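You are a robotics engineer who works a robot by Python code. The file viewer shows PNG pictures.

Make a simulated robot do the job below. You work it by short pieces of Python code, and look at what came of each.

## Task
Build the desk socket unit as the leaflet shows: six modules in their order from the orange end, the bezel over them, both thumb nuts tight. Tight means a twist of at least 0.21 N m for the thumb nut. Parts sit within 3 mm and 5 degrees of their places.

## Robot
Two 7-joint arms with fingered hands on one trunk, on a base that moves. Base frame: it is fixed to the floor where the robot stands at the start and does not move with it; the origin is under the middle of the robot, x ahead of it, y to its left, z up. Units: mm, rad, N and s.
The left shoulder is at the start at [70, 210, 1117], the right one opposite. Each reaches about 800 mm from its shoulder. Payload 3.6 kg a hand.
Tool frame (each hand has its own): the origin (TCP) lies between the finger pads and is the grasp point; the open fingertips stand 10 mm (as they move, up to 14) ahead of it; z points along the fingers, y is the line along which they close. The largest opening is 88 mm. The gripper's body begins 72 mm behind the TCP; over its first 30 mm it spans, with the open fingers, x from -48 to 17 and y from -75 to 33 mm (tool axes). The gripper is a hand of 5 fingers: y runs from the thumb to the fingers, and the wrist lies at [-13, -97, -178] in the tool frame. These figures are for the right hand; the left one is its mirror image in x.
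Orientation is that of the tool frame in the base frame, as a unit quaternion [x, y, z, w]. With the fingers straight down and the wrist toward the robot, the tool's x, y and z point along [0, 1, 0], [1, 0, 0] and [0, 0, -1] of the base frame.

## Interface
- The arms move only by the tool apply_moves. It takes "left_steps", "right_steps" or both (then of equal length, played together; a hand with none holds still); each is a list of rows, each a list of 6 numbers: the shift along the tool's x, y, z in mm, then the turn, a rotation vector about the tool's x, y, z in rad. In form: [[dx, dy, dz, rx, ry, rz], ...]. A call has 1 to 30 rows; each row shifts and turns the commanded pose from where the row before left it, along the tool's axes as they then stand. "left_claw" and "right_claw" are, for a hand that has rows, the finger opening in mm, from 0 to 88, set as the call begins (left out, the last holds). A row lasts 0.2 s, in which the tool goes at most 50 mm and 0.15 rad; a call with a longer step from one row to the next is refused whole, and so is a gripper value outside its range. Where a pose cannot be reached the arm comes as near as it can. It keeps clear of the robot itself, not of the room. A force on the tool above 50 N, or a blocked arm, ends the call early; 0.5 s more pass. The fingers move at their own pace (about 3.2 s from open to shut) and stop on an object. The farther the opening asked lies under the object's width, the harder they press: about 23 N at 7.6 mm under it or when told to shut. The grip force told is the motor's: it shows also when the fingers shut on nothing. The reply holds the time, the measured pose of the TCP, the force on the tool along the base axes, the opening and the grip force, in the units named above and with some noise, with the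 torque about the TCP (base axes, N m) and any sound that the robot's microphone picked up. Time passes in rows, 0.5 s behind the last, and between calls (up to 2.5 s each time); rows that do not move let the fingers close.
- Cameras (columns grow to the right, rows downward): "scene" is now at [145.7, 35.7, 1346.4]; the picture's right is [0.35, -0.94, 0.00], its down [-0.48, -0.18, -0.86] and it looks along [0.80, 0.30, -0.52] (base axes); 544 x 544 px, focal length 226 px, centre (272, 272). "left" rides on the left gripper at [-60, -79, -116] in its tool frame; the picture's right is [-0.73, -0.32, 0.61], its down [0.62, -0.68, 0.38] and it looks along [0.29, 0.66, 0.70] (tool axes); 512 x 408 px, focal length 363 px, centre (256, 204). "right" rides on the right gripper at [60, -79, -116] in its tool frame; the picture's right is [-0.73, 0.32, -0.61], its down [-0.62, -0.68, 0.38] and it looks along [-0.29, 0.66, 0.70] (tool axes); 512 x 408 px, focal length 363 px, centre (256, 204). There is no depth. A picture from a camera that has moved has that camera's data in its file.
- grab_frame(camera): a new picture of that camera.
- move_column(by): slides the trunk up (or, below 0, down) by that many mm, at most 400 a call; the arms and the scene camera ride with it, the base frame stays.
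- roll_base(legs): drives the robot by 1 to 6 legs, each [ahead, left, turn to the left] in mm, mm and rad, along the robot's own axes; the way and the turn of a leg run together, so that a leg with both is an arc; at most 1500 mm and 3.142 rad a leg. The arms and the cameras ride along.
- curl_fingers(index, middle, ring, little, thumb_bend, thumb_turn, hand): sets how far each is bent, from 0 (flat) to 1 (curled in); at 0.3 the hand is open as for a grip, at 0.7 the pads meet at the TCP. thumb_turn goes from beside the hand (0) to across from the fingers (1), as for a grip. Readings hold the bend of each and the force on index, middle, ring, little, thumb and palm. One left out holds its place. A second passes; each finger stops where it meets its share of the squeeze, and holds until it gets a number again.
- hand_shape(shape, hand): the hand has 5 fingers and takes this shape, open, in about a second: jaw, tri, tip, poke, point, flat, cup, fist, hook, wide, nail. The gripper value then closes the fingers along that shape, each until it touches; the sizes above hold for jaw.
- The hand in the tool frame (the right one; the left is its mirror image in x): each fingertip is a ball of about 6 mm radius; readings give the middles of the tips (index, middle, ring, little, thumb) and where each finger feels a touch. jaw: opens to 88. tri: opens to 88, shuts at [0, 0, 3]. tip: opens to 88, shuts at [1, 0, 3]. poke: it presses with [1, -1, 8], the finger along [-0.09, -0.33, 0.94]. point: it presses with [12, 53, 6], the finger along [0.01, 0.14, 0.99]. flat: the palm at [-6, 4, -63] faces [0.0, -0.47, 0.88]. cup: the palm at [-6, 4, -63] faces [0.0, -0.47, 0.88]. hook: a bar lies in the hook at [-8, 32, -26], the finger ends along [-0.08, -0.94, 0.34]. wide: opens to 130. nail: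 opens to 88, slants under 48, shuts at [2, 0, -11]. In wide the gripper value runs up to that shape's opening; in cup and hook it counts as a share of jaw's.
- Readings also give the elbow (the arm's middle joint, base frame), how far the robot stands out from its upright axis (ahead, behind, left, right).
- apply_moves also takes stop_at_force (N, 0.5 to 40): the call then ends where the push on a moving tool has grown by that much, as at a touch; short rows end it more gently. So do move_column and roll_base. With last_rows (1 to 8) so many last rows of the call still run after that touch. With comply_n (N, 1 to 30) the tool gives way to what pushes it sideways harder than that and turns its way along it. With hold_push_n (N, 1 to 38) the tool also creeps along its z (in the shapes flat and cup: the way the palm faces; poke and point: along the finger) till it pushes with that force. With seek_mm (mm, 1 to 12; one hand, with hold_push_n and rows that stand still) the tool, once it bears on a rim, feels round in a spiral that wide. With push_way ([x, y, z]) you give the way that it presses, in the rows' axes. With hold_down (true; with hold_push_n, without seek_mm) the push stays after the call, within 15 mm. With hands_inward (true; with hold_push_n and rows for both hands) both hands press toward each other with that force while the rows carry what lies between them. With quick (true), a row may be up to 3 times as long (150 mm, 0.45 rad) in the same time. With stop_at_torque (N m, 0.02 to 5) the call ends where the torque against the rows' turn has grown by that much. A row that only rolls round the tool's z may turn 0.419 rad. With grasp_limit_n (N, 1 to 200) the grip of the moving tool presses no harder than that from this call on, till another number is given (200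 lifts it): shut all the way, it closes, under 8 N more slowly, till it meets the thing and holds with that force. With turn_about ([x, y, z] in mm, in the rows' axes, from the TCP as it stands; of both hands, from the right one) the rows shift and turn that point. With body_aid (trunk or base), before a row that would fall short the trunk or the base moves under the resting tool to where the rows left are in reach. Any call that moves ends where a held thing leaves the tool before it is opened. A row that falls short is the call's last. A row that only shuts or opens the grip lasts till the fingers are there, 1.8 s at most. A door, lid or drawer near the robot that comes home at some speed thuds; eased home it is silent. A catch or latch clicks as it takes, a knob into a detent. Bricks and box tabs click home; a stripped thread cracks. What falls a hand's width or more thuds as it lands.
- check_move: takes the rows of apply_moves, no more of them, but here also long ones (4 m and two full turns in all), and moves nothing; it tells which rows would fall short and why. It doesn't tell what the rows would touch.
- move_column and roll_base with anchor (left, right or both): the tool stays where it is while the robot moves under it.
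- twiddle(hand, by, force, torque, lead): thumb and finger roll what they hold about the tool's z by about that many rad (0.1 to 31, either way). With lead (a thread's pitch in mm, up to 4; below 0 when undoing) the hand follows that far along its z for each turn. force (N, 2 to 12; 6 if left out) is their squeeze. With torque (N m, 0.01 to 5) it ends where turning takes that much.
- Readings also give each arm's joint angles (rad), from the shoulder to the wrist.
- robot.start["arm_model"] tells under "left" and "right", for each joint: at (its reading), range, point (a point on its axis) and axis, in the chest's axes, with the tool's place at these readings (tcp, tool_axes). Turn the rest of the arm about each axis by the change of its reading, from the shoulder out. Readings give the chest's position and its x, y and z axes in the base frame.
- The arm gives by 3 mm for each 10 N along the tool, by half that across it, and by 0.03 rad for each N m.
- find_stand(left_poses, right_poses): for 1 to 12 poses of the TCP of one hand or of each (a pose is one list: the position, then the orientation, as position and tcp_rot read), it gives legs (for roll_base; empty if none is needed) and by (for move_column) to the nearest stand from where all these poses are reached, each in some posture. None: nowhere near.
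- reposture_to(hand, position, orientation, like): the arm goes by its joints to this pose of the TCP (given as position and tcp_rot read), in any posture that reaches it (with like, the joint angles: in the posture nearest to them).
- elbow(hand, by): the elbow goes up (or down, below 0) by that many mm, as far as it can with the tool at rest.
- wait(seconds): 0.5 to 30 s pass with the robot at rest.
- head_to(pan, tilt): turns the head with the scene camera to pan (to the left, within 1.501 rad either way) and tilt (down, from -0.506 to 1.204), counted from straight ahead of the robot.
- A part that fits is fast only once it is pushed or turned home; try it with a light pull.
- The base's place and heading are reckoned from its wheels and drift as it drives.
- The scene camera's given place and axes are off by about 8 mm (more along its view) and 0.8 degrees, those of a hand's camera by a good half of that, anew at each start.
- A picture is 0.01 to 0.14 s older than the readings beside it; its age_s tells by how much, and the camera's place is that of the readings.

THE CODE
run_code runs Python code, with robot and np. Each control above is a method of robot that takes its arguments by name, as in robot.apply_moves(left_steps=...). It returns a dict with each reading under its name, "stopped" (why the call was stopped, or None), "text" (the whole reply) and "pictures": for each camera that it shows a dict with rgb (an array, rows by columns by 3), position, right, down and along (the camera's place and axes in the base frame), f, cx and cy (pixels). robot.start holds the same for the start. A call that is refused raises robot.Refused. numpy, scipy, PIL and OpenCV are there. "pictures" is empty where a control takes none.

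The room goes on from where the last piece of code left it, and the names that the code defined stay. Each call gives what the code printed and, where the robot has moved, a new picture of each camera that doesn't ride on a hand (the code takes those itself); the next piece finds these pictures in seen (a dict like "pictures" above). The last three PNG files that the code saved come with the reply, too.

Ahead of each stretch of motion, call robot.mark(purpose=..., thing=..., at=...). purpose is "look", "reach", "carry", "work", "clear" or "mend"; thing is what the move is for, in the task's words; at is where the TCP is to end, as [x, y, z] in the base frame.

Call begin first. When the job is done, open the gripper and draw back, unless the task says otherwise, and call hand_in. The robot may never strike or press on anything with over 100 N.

Request:
begin()

```text
The code runs in /workdir/runs/start0.
t: 0.0
left_position: [402.1, 404.5, 1128.4]
left_tcp_rot: [0.707, 0.707, -0.001, 0.0]
left_wrist_force: [-0.8, -0.4, 0.4]
left_wrist_torque: [-0.02, 0.0, 0.02]
left_finger_gap: 87.6
left_grip_force: 0.1
left_shape: jaw
left_bend: [0.3, 0.3, 0.3, 0.3, 0.3, 0.97]
left_finger forces: [0.1, 0.1, 0.0, 0.0, 0.0, 0.1]
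left_fingertips: [[-4.3, 48.9, 1.2], [8.8, 49.8, 3.0], [23.1, 49.9, 0.0], [36.1, 47.7, -15.9], [0.1, -50.4, 1.4]]
left_joint angles: [0.56, 2.023, -0.185, 2.04, 1.88, -1.138, 0.379]
left_elbow: [27.5, 491.3, 1243.7]
right_position: [561.6, -91.1, 1030.2]
right_tcp_rot: [0.707, 0.707, -0.001, 0.0]
right_wrist_force: [0.3, -0.7, 1.3]
right_wrist_torque: [0.0, 0.05, 0.01]
right_finger_gap: 87.8
right_grip_force: 0.1
right_shape: jaw
right_bend: [0.3, 0.3, 0.3, 0.3, 0.3, 0.97]
right_finger forces: [0.0, 0.0, 0.0, 0.1, 0.1, 0.1]
right_fingertips: [[5.2, 48.2, 2.2], [-9.4, 49.2, 3.4], [-23.4, 50.5, -0.2], [-36.6, 47.8, -15.9], [-0.2, -50.6, 0.8]]
right_joint angles: [1.81, 0.618, -1.583, 1.808, -1.957, 1.412, -1.918]
right_elbow: [328.1, -363.8, 1181.9]
trunk travel left (down, up): [-653.0, 287.0]
robot x, y, heading: [0.0, -0.6, 0.001]
stands out: [625.0, 267.0, 563.0, 424.0]
chest position: [2.9, 0.7, 1117.5]
chest axes: [[1.0, 0.0, -0.0022], [0.0, 1.0, -0.001], [0.0022, 0.001, 1.0]]
head pan, tilt: [0.356, 0.541]
at 0 s; pictures: scene
```

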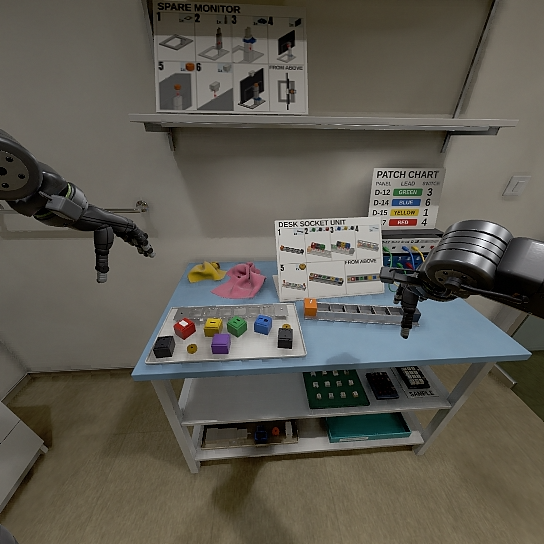

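```python
from PIL import Image
import json
print(robot.start.keys())
print(robot.start['arm_model'])
p=robot.start['pictures']['scene']
print({k:v for k,v in p.items() if k!='rgb'})
def crop(pic,box,scale,name):
    im=Image.fromarray(pic['rgb'] if isinstance(pic,dict) else pic).crop(box)
    im=im.resize((int(im.width*scale),int(im.height*scale)),Image.LANCZOS); im.save(name)
crop(p,(130,200,450,380),4,'a.png')
r=robot.grab_frame(camera='right'); print(r['text']); Image.fromarray(r['pictures']['right']['rgb']).save('r.png')
l=robot.grab_frame(camera='left'); Image.fromarray(l['pictures']['left']['rgb']).save('l.png')
```

```text
dict_keys(['stopped', 'text', 't', 'left_position', 'left_tcp_rot', 'left_wrist_force', 'left_wrist_torque', 'left_finger_gap', 'left_grip_force', 'left_shape', 'left_bend', 'left_finger forces', 'left_fingertips', 'left_joint angles', 'left_elbow', 'right_position', 'right_tcp_rot', 'right_wrist_force', 'right_wrist_torque', 'right_finger_gap', 'right_grip_force', 'right_shape', 'right_bend', 'right_finger forces', 'right_fingertips', 'right_joint angles', 'right_elbow', 'trunk travel left (down, up)', 'robot x, y, heading', 'stands out', 'chest position', 'chest axes', 'head pan, tilt', 'pictures', 'arm_model'])
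{'left': {'at': [0.56077, 2.02284, -0.18553, 2.04012, 1.87885, -1.13778, 0.37804], 'range': [[-1.15192, 2.96706], [-0.40143, 2.56563], [-2.56563, 2.56563], [0.03491, 2.51327], [-2.86234, 2.86234], [-1.41372, 1.41372], [-3.00197, 3.00197]], 'point': [[67.6, 141.3, 0.4], [67.6, 209.2, 0.5], [46.1, 292.0, 34.6], [22.8, 487.4, 125.3], [115.2, 480.5, 156.3], [298.5, 414.2, 191.0], [331.7, 414.2, 147.2]], 'axis': [[0.0, -1.0, -0.001], [0.8457, -0.0005, 0.5337], [0.2331, -0.8992, -0.3703], [0.3159, 0.4302, -0.8457], [-0.9257, 0.3352, -0.1752], [-0.2941, -0.9292, -0.224], [-0.6044, -0.0007, 0.7967]], 'slides': [False, False, False, False, False, False, False], 'tcp': [395.9, 401.7, 13.5], 'tool_axes': [[0.0, 1.0, 0.0009], [1.0, 0.0, 0.0032], [0.0032, 0.0009, -1.0]]}, 'right': {'at': [1.81043, 0.61732, -1.58301, 1.80886, -1.95599, 1.41197, -1.91777], 'range': [[-1.15192, 2.96706], [-0.40143, 2.56563], [-2.56563, 2.56563], [0.03491, 2.51327], [-2.86234, 2.86234], [-1.41372, 1.41372], [-3.00197, 3.00197]], 'point': [[67.6, -143.4, 0.2], [67.6, -211.4, 0.1], [140.5, -264.7, 18.0], [326.9, -365.3, 63.5], [386.9, -289.5, 77.2], [458.7, -105.5, 92.6], [491.9, -105.5, 48.8]], 'axis': [[0.0, -1.0, -0.001], [0.2394, 0.0009, -0.9709], [0.7917, -0.579, 0.1947], [-0.2325, 0.0091, 0.9726], [0.3622, 0.9288, 0.0779], [-0.7491, 0.3398, -0.5686], [0.6049, 0.0012, -0.7963]], 'slides': [False, False, False, False, False, False, False], 'tcp': [556.2, -92.7, -84.8], 'tool_axes': [[-0.001, 1.0, 0.0007], [1.0, 0.001, 0.0039], [0.0039, 0.0007, -1.0]]}}
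{'position': array([ 145.7,   35.7, 1346.4]), 'right': array([ 3.480e-01, -9.375e-01,  2.000e-04]), 'down': array([-0.4844, -0.18  , -0.8561]), 'along': array([ 0.8026,  0.2978, -0.5168]), 'f': 226.0, 'cx': 272.0, 'cy': 272.0, 'age_s': 0.035}
taken
at 0 s; pictures: a.png, r.png, l.png
```

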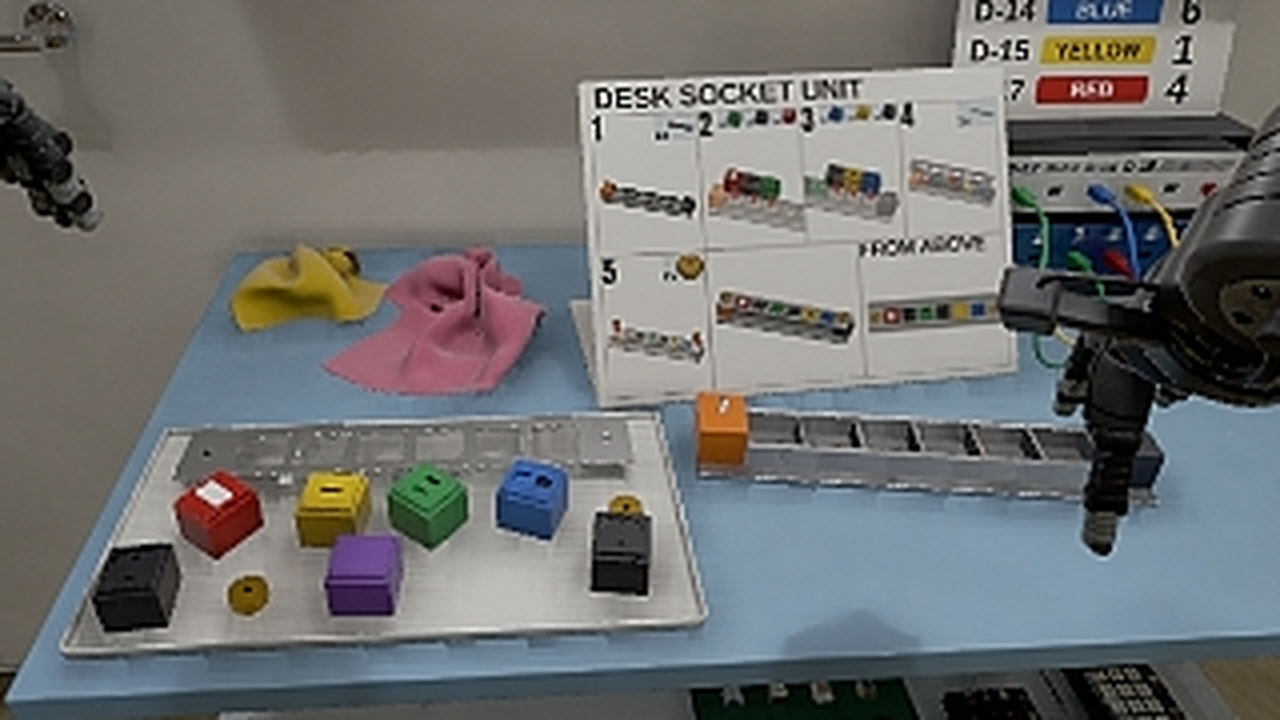

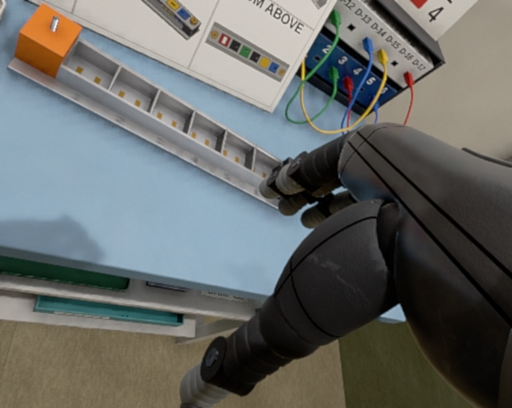

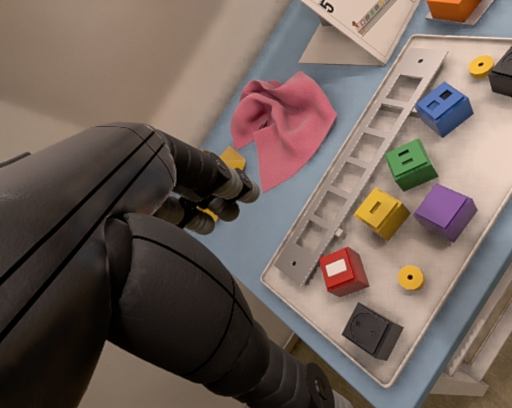

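```python
R0=r['pictures']['right']; L0=l['pictures']['left']; S0=p
for q in (R0,L0): print({k:v for k,v in q.items() if k!='rgb'})
def avg(cam,n=8):
    ps=[robot.grab_frame(camera=cam)['pictures'][cam] for i in range(n)]
    q=dict(ps[-1]); q['rgb']=np.clip(np.mean([x['rgb'].astype(float) for x in ps],0)+.5,0,255).astype(np.uint8)
    for k in ('position','right','down','along'): q[k]=np.mean([x[k] for x in ps],0)
    return q
R0=avg('right');L0=avg('left');S0=avg('scene')
crop(R0,(0,0,320,220),4,'r.png'); crop(L0,(250,0,512,408),3.5,'l.png'); crop(S0,(270,210,390,305),10,'a.png')
print(robot.grab_frame(camera='scene'))
```

```text
{'position': array([ 483.1,  -31.7, 1146.7]), 'right': array([ 0.3235, -0.7247,  0.6084]), 'down': array([-0.6812, -0.6246, -0.3817]), 'along': array([ 0.6567, -0.2909, -0.6958]), 'f': 363.3, 'cx': 256.0, 'cy': 204.0, 'age_s': 0.046}
{'position': array([ 322.8,  342.8, 1244.7]), 'right': array([-0.3234, -0.7263, -0.6066]), 'down': array([-0.6827,  0.623 , -0.3818]), 'along': array([ 0.6552,  0.2906, -0.6973]), 'f': 363.3, 'cx': 256.0, 'cy': 204.0, 'age_s': 0.027}
{'stopped': None, 'text': 'taken', 'taken': '', 'pictures': {'scene': {'position': array([ 145.7,   35.7, 1346.4]), 'right': array([ 3.480e-01, -9.375e-01,  2.000e-04]), 'down': array([-0.4844, -0.18  , -0.8561]), 'along': array([ 0.8026,  0.2978, -0.5168]), 'f': 226.0, 'cx': 272.0, 'cy': 272.0, 'age_s': 0.035, 'rgb': array([[[ 87,  83,  74],
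        [ 88,  83,  74],
        [ 90,  85,  76],
        ...,
        [105,  98,  86],
        [104,  99,  86],
        [105,  99,  86]],

       [[ 88,  84,  74],
        [ 89,  85,  75],
        [ 89,  84,  75],
        ...,
        [105,  98,  87],
        [105,  99,  87],
        [107, 100,  88]],

       [[ 87,  83,  74],
        [ 87,  83,  74],
        [ 88,  84,  75],
        ...,
        [105,  97,  85],
        [106,  99,  88],
        [104,  97,  86]],

       ...,

       [[ 63,  60,  61],
        [ 65,  63,  64],
        [ 64,  62,  62],
        ...,
        [114, 104,  81],
        [114, 103,  80],
        [113, 103,  79]],

       [[ 61,  58,  60],
        [ 65,  63,  65],
        [ 63,  62,  63],
        ...,
        [117, 107,  84],
        [115, 105,  82],
        [116, 105,  82]],

       [[ 60,  58,  60],
        [ 64,  63,  64],
        [ 65,  63,  64],
        ...,
        [114, 105,  81],
        [115, 105,  83],
        [114, 105,  81]]], shape=(544, 544, 3), dtype=uint8)}}}
at 0 s; pictures: r.png, l.png, a.png
```

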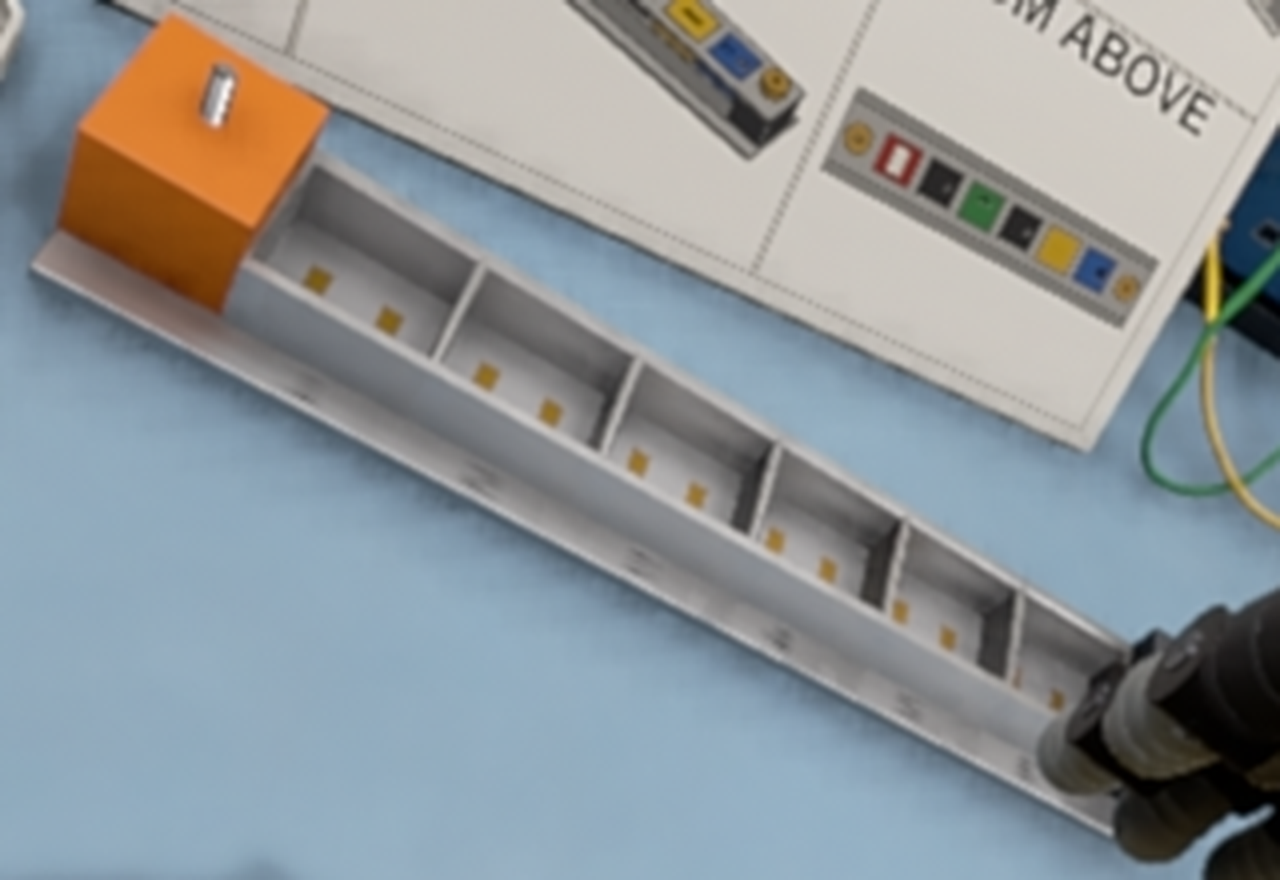

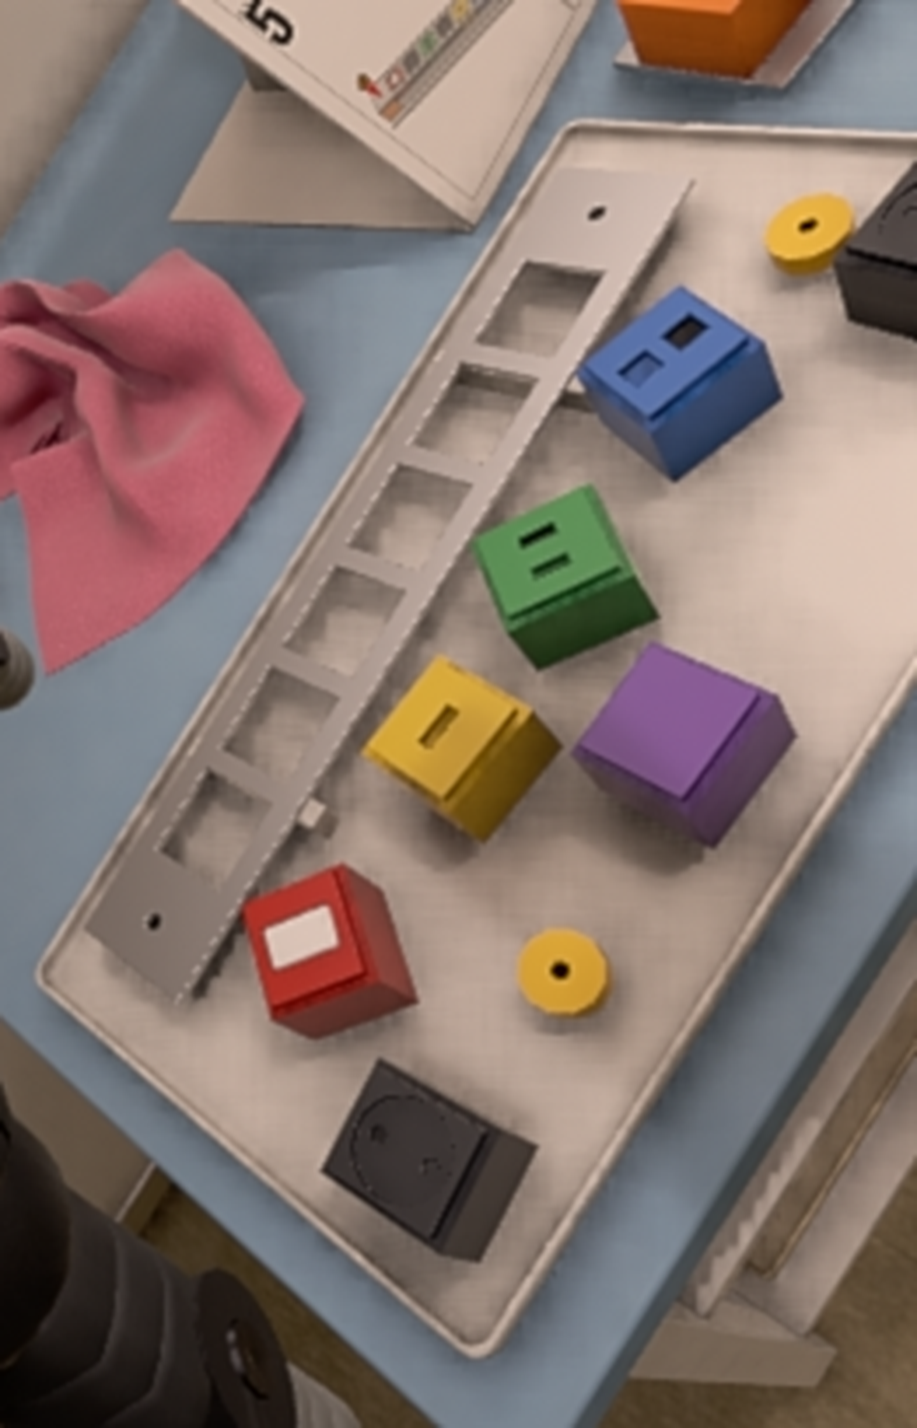

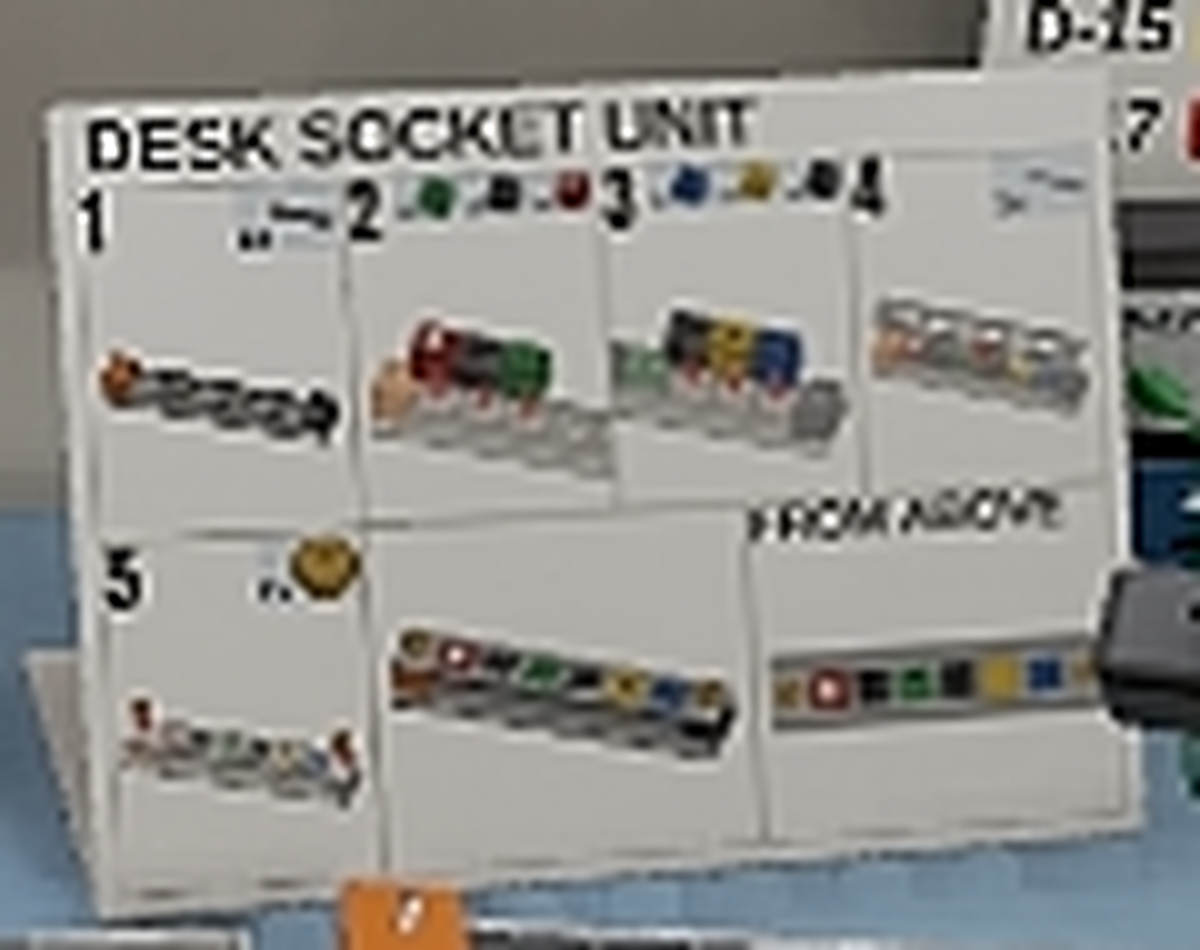

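```python
from scipy.spatial.transform import Rotation as Rot
import cv2
np.set_printoptions(precision=3,suppress=True,linewidth=160)
def ray(q,u,v):
    d=q['along']+q['right']*(u-q['cx'])/q['f']+q['down']*(v-q['cy'])/q['f']
    return np.array(q['position'],float),d/np.linalg.norm(d)
def tri(obs):
    A=np.zeros((3,3));b=np.zeros(3)
    for q,u,v in obs:
        o,d=ray(q,u,v);M=np.eye(3)-np.outer(d,d);A+=M;b+=M@o
    X=np.linalg.solve(A,b)
    return X,[round(float(np.linalg.norm(np.cross(X-ray(q,u,v)[0],ray(q,u,v)[1]))),1) for q,u,v in obs]
def onz(q,u,v,z):
    o,d=ray(q,u,v);return o+d*(z-o[2])/d[2]
def proj(q,X):
    d=np.array(X,float)-q['position'];z=d@q['along']
    return np.stack([q['cx']+q['f']*(d@q['right'])/z,q['cy']+q['f']*(d@q['down'])/z],-1)
for n,a,b in [('nut1',(410,277.1),(192,348)),('nut2',(480.9,64.6),(286.2,326.2)),('bz1',(293.7,263.1),(181.5,313.2)),('bz2',(420.6,60.9),(281.5,309)),('red',(250+302/3.5,936/3.5),(130+213/4,200+492/4)),('yel',(250+439/3.5,727/3.5),(130+333/4,200+490/4))]:
    print(n,tri([(L0,*a),(S0,*b)]))
print('stud',tri([(R0,214/4,122/4),(S0,130+722/4,200+410/4)]))
print('corner',tri([(R0,32/4,268/4),(S0,130+697/4,200+474/4),(L0,250+783/3.5,86/3.5)]))
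crop(S0,(140,290,310,370),8,'a.png');crop(S0,(290,280,440,345),8,'b.png');crop(R0,(195,10,300,95),12,'c.png')
```

```text
nut1 (array([465.448, 384.811, 852.091]), [2.4, 2.4])
nut2 (array([632.747, 171.069, 847.239]), [1.9, 1.9])
bz1 (array([551.874, 486.159, 873.084]), [1.5, 1.5])
bz2 (array([695.202, 207.021, 854.299]), [2.2, 2.2])
red (array([504.904, 437.499, 890.056]), [1.3, 1.3])
yel (array([543.211, 366.242, 879.444]), [0.6, 0.6])
stud (array([784.513, 124.446, 833.085]), [5.7, 5.7])
corner (array([716.995, 123.742, 818.028]), [6.2, 8.7, 3.9])
at 0 s; pictures: a.png, b.png, c.png
```

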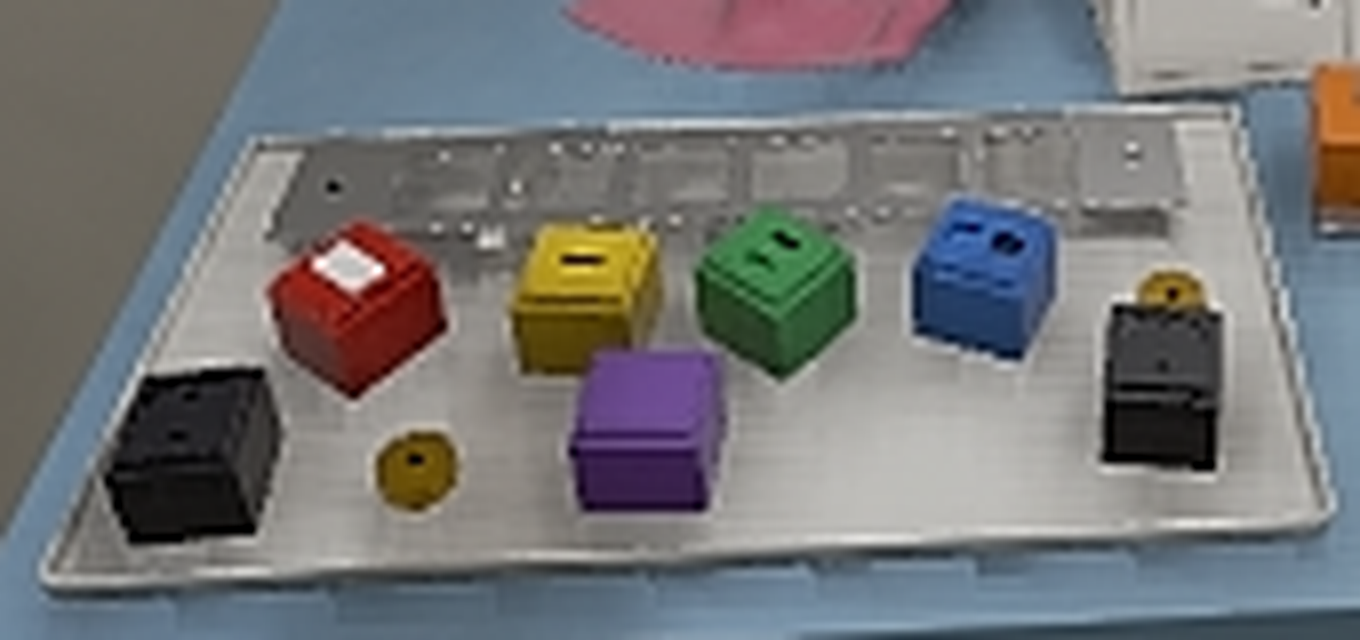

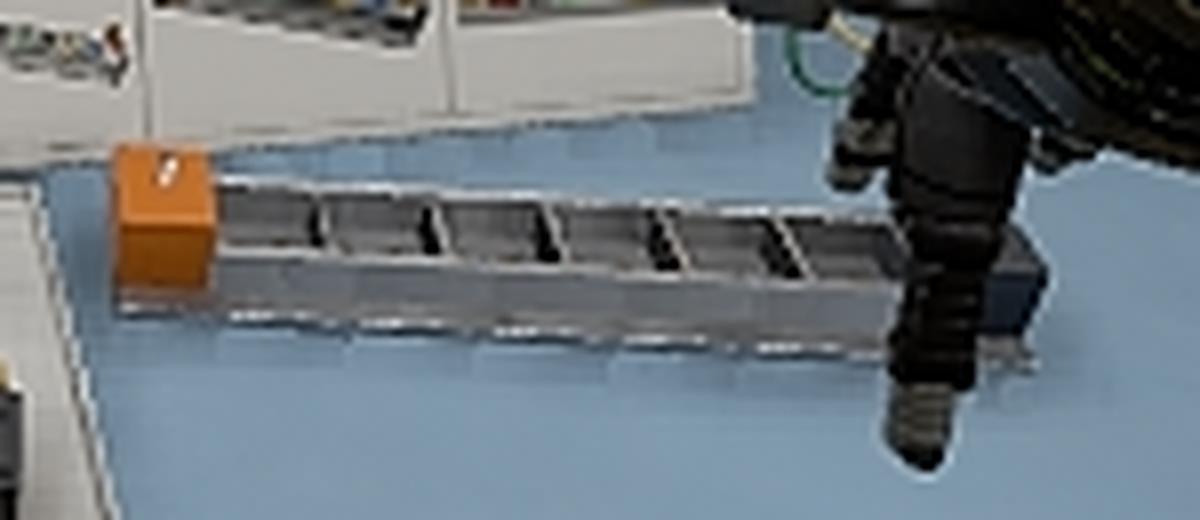

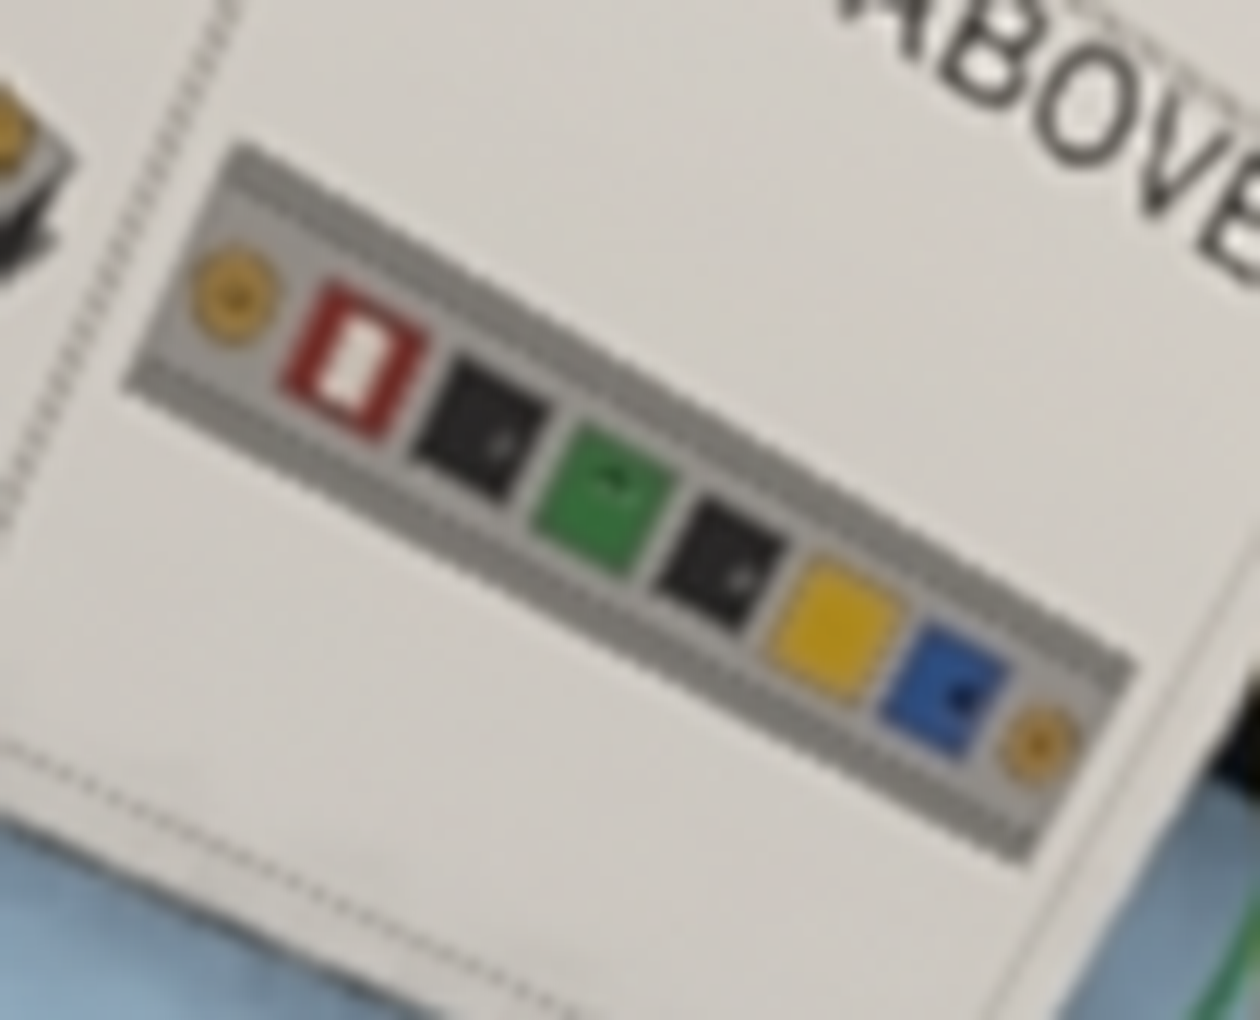

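```python
from PIL import ImageDraw
def zoom(q,box,scale,name,pts=None,lines=None,grid=10,gamma=1.0):
    a=q['rgb'] if isinstance(q,dict) else q
    if gamma!=1.0: a=(255*(a/255.)**gamma).astype(np.uint8)
    im=Image.fromarray(a).crop(box); im=im.resize((int(im.width*scale),int(im.height*scale)),Image.BICUBIC)
    d=ImageDraw.Draw(im)
    if grid:
        for x in range(-(-box[0]//grid)*grid,box[2],grid):
            X=(x-box[0])*scale; d.line([X,0,X,6],fill=(255,0,255)); d.text((X+2,6),str(x),fill=(255,0,255))
        for y in range(-(-box[1]//grid)*grid,box[3],grid):
            Y=(y-box[1])*scale; d.line([0,Y,6,Y],fill=(255,0,255)); d.text((8,Y-4),str(y),fill=(255,0,255))
    if lines is not None:
        for a_,b_ in lines:
            d.line([(a_[0]-box[0])*scale,(a_[1]-box[1])*scale,(b_[0]-box[0])*scale,(b_[1]-box[1])*scale],fill=(0,255,255),width=1)
    if pts is not None:
        for u,v in pts:
            X=(u-box[0])*scale;Y=(v-box[1])*scale; d.ellipse([X-2,Y-2,X+2,Y+2],outline=(0,255,0))
    im.save(name)
zoom(L0,(310,170,490,370),6,'a.png',gamma=0.8)
zoom(L0,(370,0,512,200),6,'b.png',gamma=0.8)
zoom(S0,(110,240,544,490),3,'c.png',grid=20)
```

```text
at 0 s; pictures: a.png, b.png, c.png
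```

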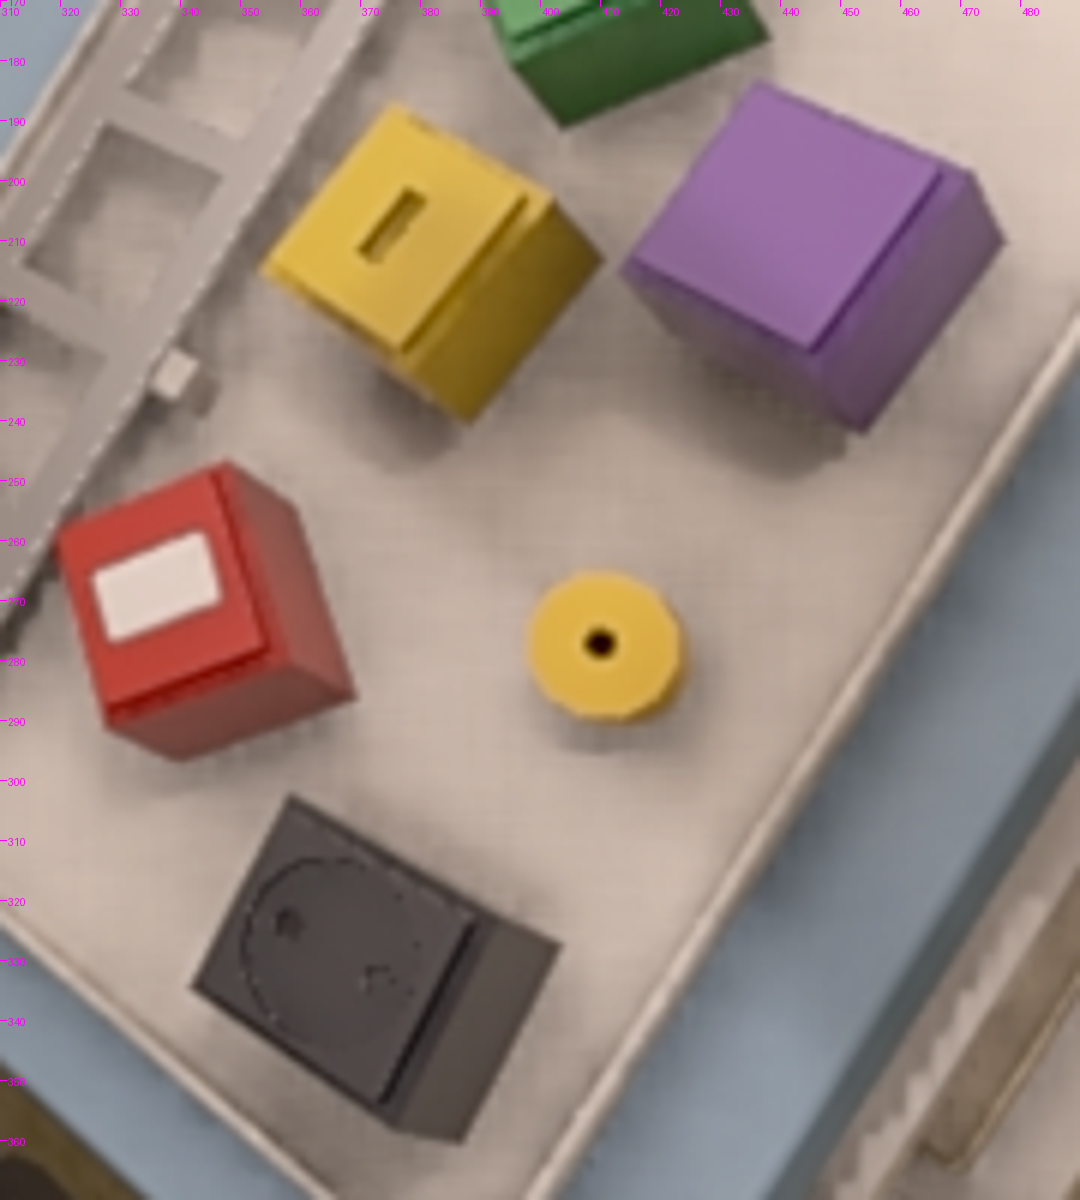

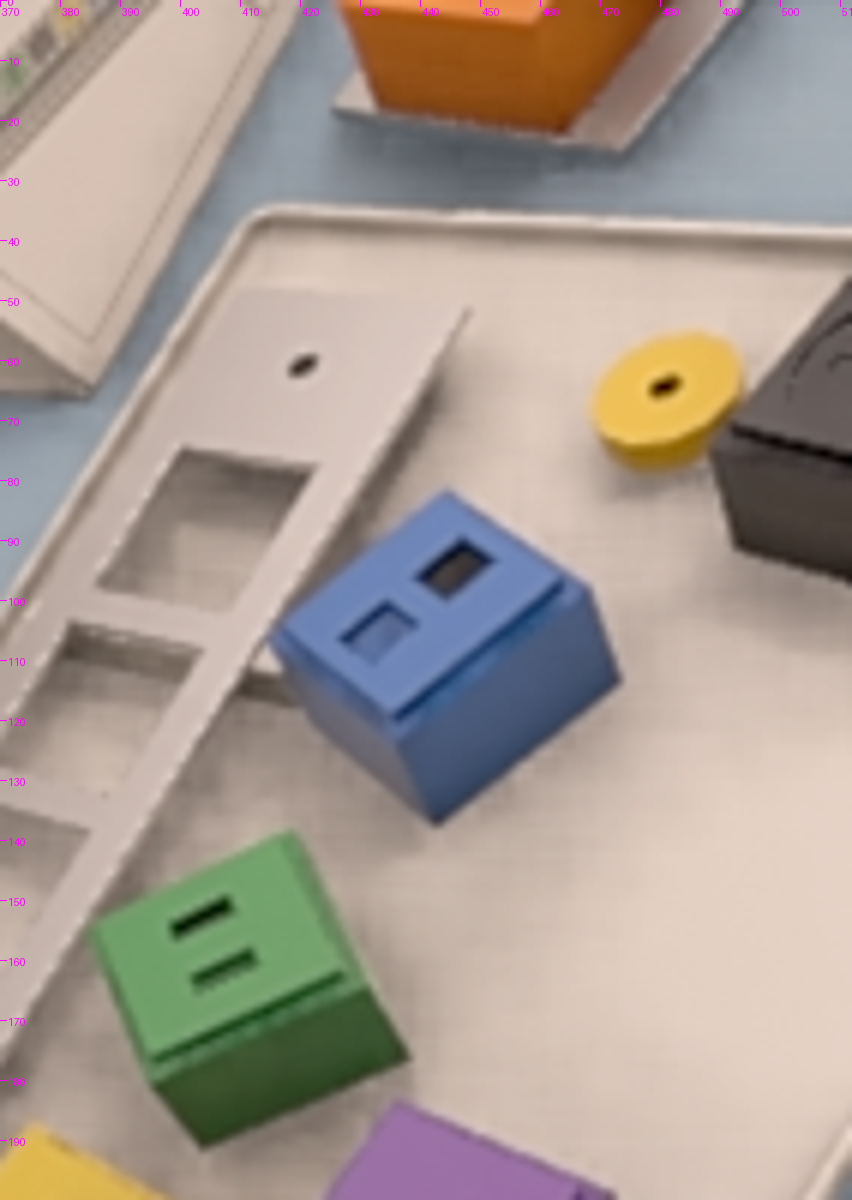

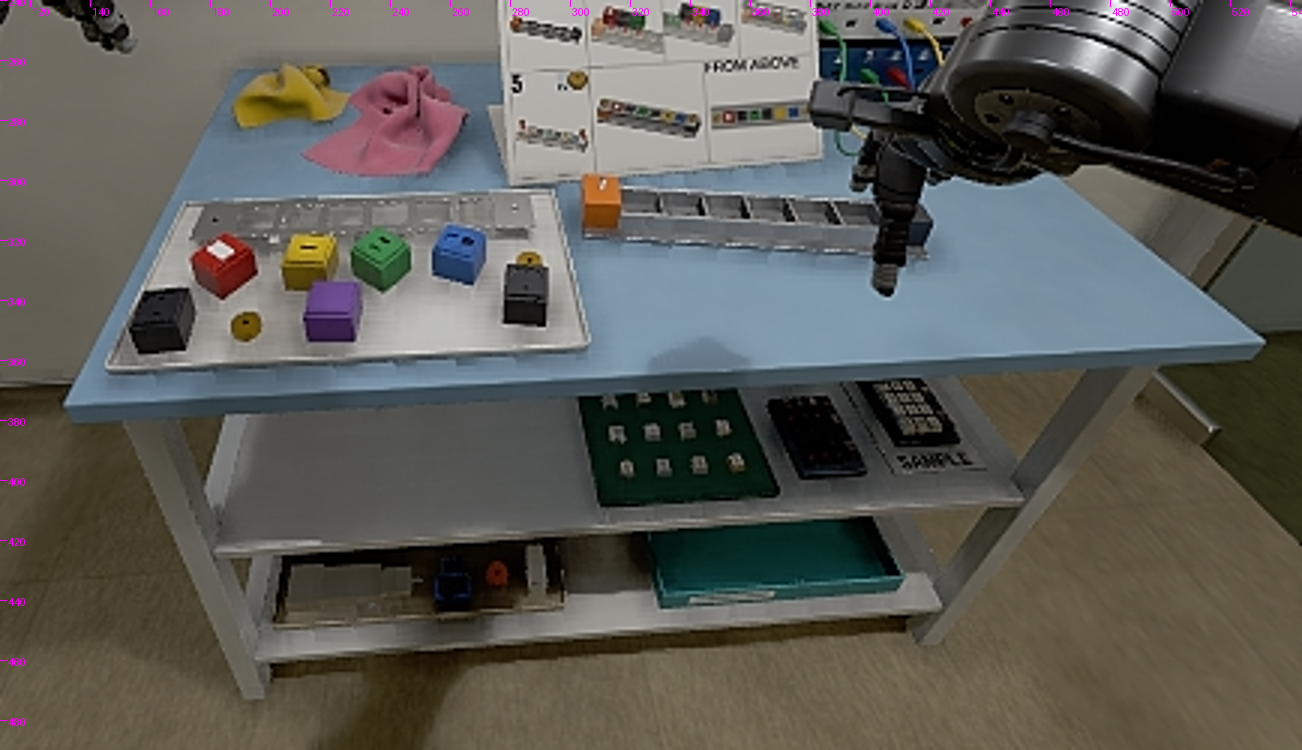

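```python
from scipy.optimize import least_squares
def corr(q,c):
    # c: 6-vector, shift (mm) and turn (rad) in camera axes
    M=np.stack([q['right'],q['down'],q['along']],1); U,_,Vt=np.linalg.svd(M); M=U@Vt
    M2=M@Rot.from_rotvec(c[3:6]).as_matrix()
    o=dict(q); o['position']=q['position']+M@np.array(c[:3]); o['right'],o['down'],o['along']=M2.T
    return o
def Rz(a): return np.array([[np.cos(a),-np.sin(a),0],[np.sin(a),np.cos(a),0],[0,0,1]])
za=lambda x,y:(310+x/6,170+y/6); zb=lambda x,y:(370+x/6,y/6); zs=lambda x,y:(140+x/8,290+y/8); zr=lambda x,y:(x/4,y/4); zs2=lambda x,y:(290+x/8,280+y/8)
for z in (835,845):
  print('z',z)
  for n,a,b in [('purple',za(860,435),za(1006,241)),('yel',za(468,424),za(604,260)),('red',za(180,762),za(356,698)),('red2',za(356,698),za(296,506)),('blue',zb(437,826),zb(622,680)),('green',zb(203,1150),zb(410,1057)),('black',za(461,1143),za(563,944))]:
    A=onz(L0,*a,z);B=onz(L0,*b,z);print(n,A,B,np.linalg.norm(A-B).round(1),np.degrees(np.arctan2(*(B-A)[1::-1])).round(1))
  for n,a in [('purpleFL',zs(581,510)),('purpleFR',zs(709,510)),('redF',zs(352,398)),('greenF',zs(779,380)),('blueL',zs(915,338)),('blueR',zs(1020,360)),('blk1L',zs(130,545)),('blk1R',zs(252,537)),('blk2L',zs(1102,463)),('blk2R',zs(1215,468)),('tabL',(110+65/3,240+405/3)),('tabR',(110+1265/3,240+340/3)),('plateL',zs2(115,310)),('plateR',zs2(1037,368))]: print(n,onz(S0,*a,z))
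  print('plate R0',onz(R0,*zr(30,266),z),onz(R0,*zr(1115,833),z),'L0',onz(L0,*zb(622,148),z),onz(L0,*zb(333,105),z))
```

```text
z 835
purple [479.115 328.257 835.   ] [493.063 288.635 835.   ] 42.0 -70.6
yel [523.656 381.183 835.   ] [534.994 341.696 835.   ] 41.1 -74.0
red [500.499 466.394 835.   ] [491.047 429.205 835.   ] 38.4 -104.3
red2 [491.047 429.205 835.   ] [530.876 418.429 835.   ] 41.3 -15.1
blue [590.341 257.042 835.   ] [590.918 215.478 835.   ] 41.6 -89.2
green [563.373 331.319 835.   ] [552.485 291.552 835.   ] 41.2 -105.3
black [415.588 455.601 835.   ] [434.154 421.612 835.   ] 38.7 -61.4
purpleFL [477.313 332.068 835.   ]
purpleFR [492.562 291.006 835.   ]
redF [490.735 438.254 835.   ]
greenF [552.771 295.94  835.   ]
blueL [589.337 257.357 835.   ]
blueR [592.917 215.964 835.   ]
blk1L [412.435 465.954 835.   ]
blk1R [429.257 429.844 835.   ]
blk2L [558.289 171.475 835.   ]
blk2R [570.026 133.612 835.   ]
tabL [351.899 485.539 835.   ]
tabR [ 783.265 -487.774  835.   ]
plateL [700.133 128.763 835.   ]
plateR [ 793.916 -217.858  835.   ]
plate R0 [706.445 110.442 835.   ] [ 798.011 -193.436  835.   ] L0 [697.82  130.461 835.   ] [769.308 150.529 835.   ]
z 845
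purple [475.299 328.612 845.   ] [488.907 289.957 845.   ] 41.0 -70.6
yel [518.753 380.247 845.   ] [529.814 341.723 845.   ] 40.1 -74.0
red [496.162 463.378 845.   ] [486.941 427.096 845.   ] 37.4 -104.3
red2 [486.941 427.096 845.   ] [525.797 416.583 845.   ] 40.3 -15.1
blue [583.811 259.136 845.   ] [584.374 218.586 845.   ] 40.6 -89.2
green [557.501 331.599 845.   ] [546.879 292.803 845.   ] 40.2 -105.3
black [413.323 452.848 845.   ] [431.436 419.688 845.   ] 37.8 -61.4
purpleFL [470.828 326.273 845.   ]
purpleFR [485.78  286.014 845.   ]
redF [483.988 430.383 845.   ]
greenF [544.811 290.851 845.   ]
blueL [580.662 253.022 845.   ]
blueR [584.172 212.439 845.   ]
blk1L [407.22  457.541 845.   ]
blk1R [423.712 422.137 845.   ]
blk2L [550.221 168.82  845.   ]
blk2R [561.728 131.697 845.   ]
tabL [347.867 476.742 845.   ]
tabR [ 770.798 -477.538  845.   ]
plateL [689.291 126.943 845.   ]
plateR [ 781.241 -212.9    845.   ]
plate R0 [699.28  105.882 845.   ] [ 787.908 -188.247  845.   ] L0 [688.666 135.643 845.   ] [758.409 155.222 845.   ]
at 0 s; pictures: none, as the robot has not moved
```

```python
AM=robot.start['arm_model']
def fk(side,q,full=False):
    m=AM[side];R=np.eye(3);t=np.zeros(3);pts=[];axs=[]
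    for i in range(7):
        p_=R@np.array(m['point'][i])+t;a=R@np.array(m['axis'][i]);a/=np.linalg.norm(a);pts.append(p_);axs.append(a)
        Ri=Rot.from_rotvec(a*(q[i]-m['at'][i])).as_matrix()
        R=Ri@R;t=Ri@(t-p_)+p_
    P=R@np.array(m['tcp'])+t;T=R@np.array(m['tool_axes']).T
    return (P,T,np.array(pts),np.array(axs)) if full else (P,T)
RD=np.array([[0,1,0],[1,0,0],[0,0,-1.]])
def Ry_(yaw): return Rz(yaw)@RD
def ik(side,P,T,q0,it=60):
    rg=np.array(AM[side]['range']);q=np.array(q0,float);mid=rg.mean(1);hw=(rg[:,1]-rg[:,0])/2
    for k in range(it):
        p_,t_,pts,axs=fk(side,q,True)
        e=np.r_[(P-p_)/200,Rot.from_matrix(T@t_.T).as_rotvec()]
        J=np.vstack([np.cross(axs,p_-pts).T/200,axs.T])
        Ji=J.T@np.linalg.inv(J@J.T+1e-3*np.eye(6))
        g=-((q-mid)/hw)**7*0.5*(k<it-8)
        dq=Ji@e+(np.eye(7)-Ji@J)@g
        dq*=min(1,0.4/np.abs(dq).max()); q=np.clip(q+dq,rg[:,0],rg[:,1])
    p_,t_=fk(side,q)
    return q,np.linalg.norm(P-p_)+200*np.linalg.norm(Rot.from_matrix(T@t_.T).as_rotvec()),np.min(np.minimum(q-rg[:,0],rg[:,1]-q))
tg={'red':(650,196,51),'blk1':(582,229,-85),'blk1b':(582,229,95),'green':(650,46,-39),'blk2':(597,-92,83),'blk2b':(597,-92,-97),'yel':(649,114,-8),'blue':(653,-31,-23),'bez':(718,65,0),'n1':(586,162,0),'n2':(648,-100,0),'s1':(723,-194,-8),'p3':(704,-325,-8),'p6':(685,-459,-8),'s2':(679,-504,-8)}
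import time;t0=time.time()
for u0,v0,dz in [(160,-280,50),(160,-280,150),(160,-220,100),(200,-250,100),(200,-250,200)]:
    out=[]
    for n,(u,v,y) in tg.items():
        best=None
        for q0 in (AM['left']['at'],[0.8,0.7,-0.8,1.4,1.2,-1.0,0.5]):
            r_=ik('left',np.array([u-u0-3,v-v0,868-1117.5-dz]),Ry_(np.radians(y)),q0,40)
            if best is None or (r_[1]-10*r_[2])<(best[1]-10*best[2]): best=r_
        out.append(f"{n}:{best[1]:.0f}/{best[2]:.2f}")
    print((u0,v0,dz),' '.join(out))
print(time.time()-t0)
```

```text
(160, -280, 50) red:0/0.19 blk1:5/0.00 blk1b:52/0.00 green:0/0.58 blk2:0/0.04 blk2b:0/0.35 yel:0/0.66 blue:0/0.50 bez:0/0.48 n1:0/0.53 n2:0/0.24 s1:0/0.33 p3:0/0.28 p6:0/0.20 s2:0/0.05
(160, -280, 150) red:0/0.32 blk1:0/0.03 blk1b:0/0.05 green:0/0.73 blk2:0/0.00 blk2b:0/0.41 yel:0/0.84 blue:0/0.65 bez:0/0.63 n1:0/0.73 n2:0/0.30 s1:0/0.37 p3:0/0.27 p6:0/0.16 s2:37/0.00
(160, -220, 100) red:0/0.15 blk1:0/0.16 blk1b:24/0.00 green:0/0.63 blk2:6/0.00 blk2b:0/0.42 yel:0/0.62 blue:0/0.48 bez:0/0.46 n1:0/0.47 n2:0/0.20 s1:0/0.31 p3:0/0.27 p6:55/0.00 s2:257/0.00
(200, -250, 100) red:0/0.19 blk1:0/0.16 blk1b:51/0.00 green:0/0.59 blk2:35/0.00 blk2b:0/0.43 yel:0/0.54 blue:0/0.42 bez:0/0.50 n1:0/0.43 n2:0/0.16 s1:0/0.27 p3:0/0.23 p6:0/0.11 s2:46/0.00
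(200, -250, 200) red:0/0.32 blk1:0/0.18 blk1b:0/0.05 green:0/0.84 blk2:85/0.00 blk2b:0/0.50 yel:0/0.79 blue:0/0.67 bez:0/0.67 n1:0/0.68 n2:0/0.27 s1:0/0.34 p3:0/0.24 p6:0/0.03 s2:190/0.00
2.825571060180664
at 0 s; pictures: none, as the robot has not moved
```

```python
TH=np.radians(23.9);TR=Rz(TH)
for n,a in [('legL',(110+254/3,240+698/3)),('legR',(110+928/3,240+645/3))]: print(n,TR.T@onz(S0,*a,0))
for n,a in [('leafL',(110+510/3,240+185/3)),('leafR',(110+822/3,240+158/3))]: print(n,onz(S0,*a,833),TR.T@onz(S0,*a,833))
print('leaf R0',onz(R0,*zr(1092,450),833),'L0',onz(L0,*zb(90,392),833))
rng=np.random.default_rng(0)
def bestik(side,P,T,seeds=None):
    best=None
    sd=[AM['left']['at'],[0.8,0.7,-0.8,1.4,1.2,-1.0,0.5],[1.8,0.6,1.58,1.8,1.95,-1.3,1.9]]
    if side=='right': sd=[np.array(s)*[1,1,-1,1,-1,-1,-1] for s in sd]
    for q0 in sd:
        r_=ik(side,P,T,q0,30)
        if best is None or (r_[1]-10*r_[2])<(best[1]-10*best[2]): best=r_
    return best
tg2={k:tg[k] for k in ('red','blk1','blk2','blk2b','n2','p6','s2')}
for u0,v0,h,dz in [(200,-280,0,200),(200,-280,-10,200),(220,-260,-10,200),(220,-260,-20,200),(220,-300,-10,200),(220,-260,-10,120),(220,-260,-20,120),(220,-230,-24,150),(180,-230,-24,150),(180,-230,-12,150),(220,-260,-15,260)]:
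    out=[];H=Rz(np.radians(h))
    for n,(u,v,y) in tg2.items():
        b=bestik('left',H.T@np.array([u-u0,v-v0,868-1117.5-dz])-[3,0,0],Ry_(np.radians(y-h)))
        out.append(f"{n}:{b[1]:.0f}/{b[2]:.2f}")
    for n,(u,v,y) in {'Rn2':(648,-100,40),'Rs2':(679,-504,10)}.items():
        b=bestik('right',H.T@np.array([u-u0,v-v0,868-1117.5-dz])-[3,0,0],Ry_(np.radians(y-h)))
        out.append(f"{n}:{b[1]:.0f}/{b[2]:.2f}")
    print((u0,v0,h,dz),' '.join(out))
```

```text
legL [587.919 307.588   0.   ]
legR [ 589.    -780.809    0.   ]
leafL [758.782 232.343 833.   ] [787.851 -94.994 833.   ]
leafR [ 948.833 -122.432  833.   ] [ 817.872 -496.346  833.   ]
leaf R0 [ 946.295 -123.691  833.   ] L0 [752.741 232.712 833.   ]
(200, -280, 0, 200) red:0/0.40 blk1:0/0.09 blk2:270/0.00 blk2b:0/0.47 n2:0/0.33 p6:0/0.16 s2:31/0.00 Rn2:0/0.28 Rs2:0/0.08
(200, -280, -10, 200) red:0/0.54 blk1:0/0.16 blk2:108/0.00 blk2b:0/0.67 n2:0/0.35 p6:0/0.14 s2:0/0.19 Rn2:0/0.08 Rs2:0/0.16
(220, -260, -10, 200) red:0/0.48 blk1:0/0.23 blk2:239/0.00 blk2b:0/0.67 n2:0/0.27 p6:0/0.11 s2:0/0.16 Rn2:0/0.17 Rs2:0/0.14
(220, -260, -20, 200) red:0/0.57 blk1:27/0.00 blk2:182/0.00 blk2b:0/0.59 n2:0/0.29 p6:0/0.02 s2:0/0.05 Rn2:8/0.00 Rs2:0/0.24
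(220, -300, -10, 200) red:0/0.61 blk1:0/0.11 blk2:134/0.00 blk2b:0/0.71 n2:0/0.39 p6:0/0.08 s2:0/0.10 Rn2:0/0.04 Rs2:0/0.08
(220, -260, -10, 120) red:0/0.43 blk1:0/0.29 blk2:100/0.00 blk2b:0/0.46 n2:0/0.13 p6:0/0.14 s2:0/0.13 Rn2:0/0.21 Rs2:0/0.29
(220, -260, -20, 120) red:0/0.48 blk1:0/0.20 blk2:155/0.00 blk2b:0/0.37 n2:0/0.12 p6:0/0.13 s2:0/0.13 Rn2:0/0.03 Rs2:0/0.38
(220, -230, -24, 150) red:0/0.47 blk1:0/0.18 blk2:209/0.00 blk2b:0/0.39 n2:0/0.14 p6:0/0.08 s2:0/0.09 Rn2:0/0.04 Rs2:0/0.42
(180, -230, -24, 150) red:0/0.55 blk1:0/0.09 blk2:124/0.00 blk2b:0/0.52 n2:0/0.21 p6:0/0.12 s2:0/0.12 Rn2:24/0.00 Rs2:0/0.56
(180, -230, -12, 150) red:0/0.35 blk1:0/0.32 blk2:72/0.00 blk2b:0/0.58 n2:0/0.16 p6:0/0.16 s2:0/0.10 Rn2:0/0.22 Rs2:0/0.40
(220, -260, -15, 260) red:0/0.58 blk1:0/0.19 blk2:20/0.00 blk2b:0/0.82 n2:0/0.41 p6:0/0.25 s2:0/0.17 Rn2:0/0.01 Rs2:0/0.11
at 0 s; pictures: none, as the robot has not moved
```

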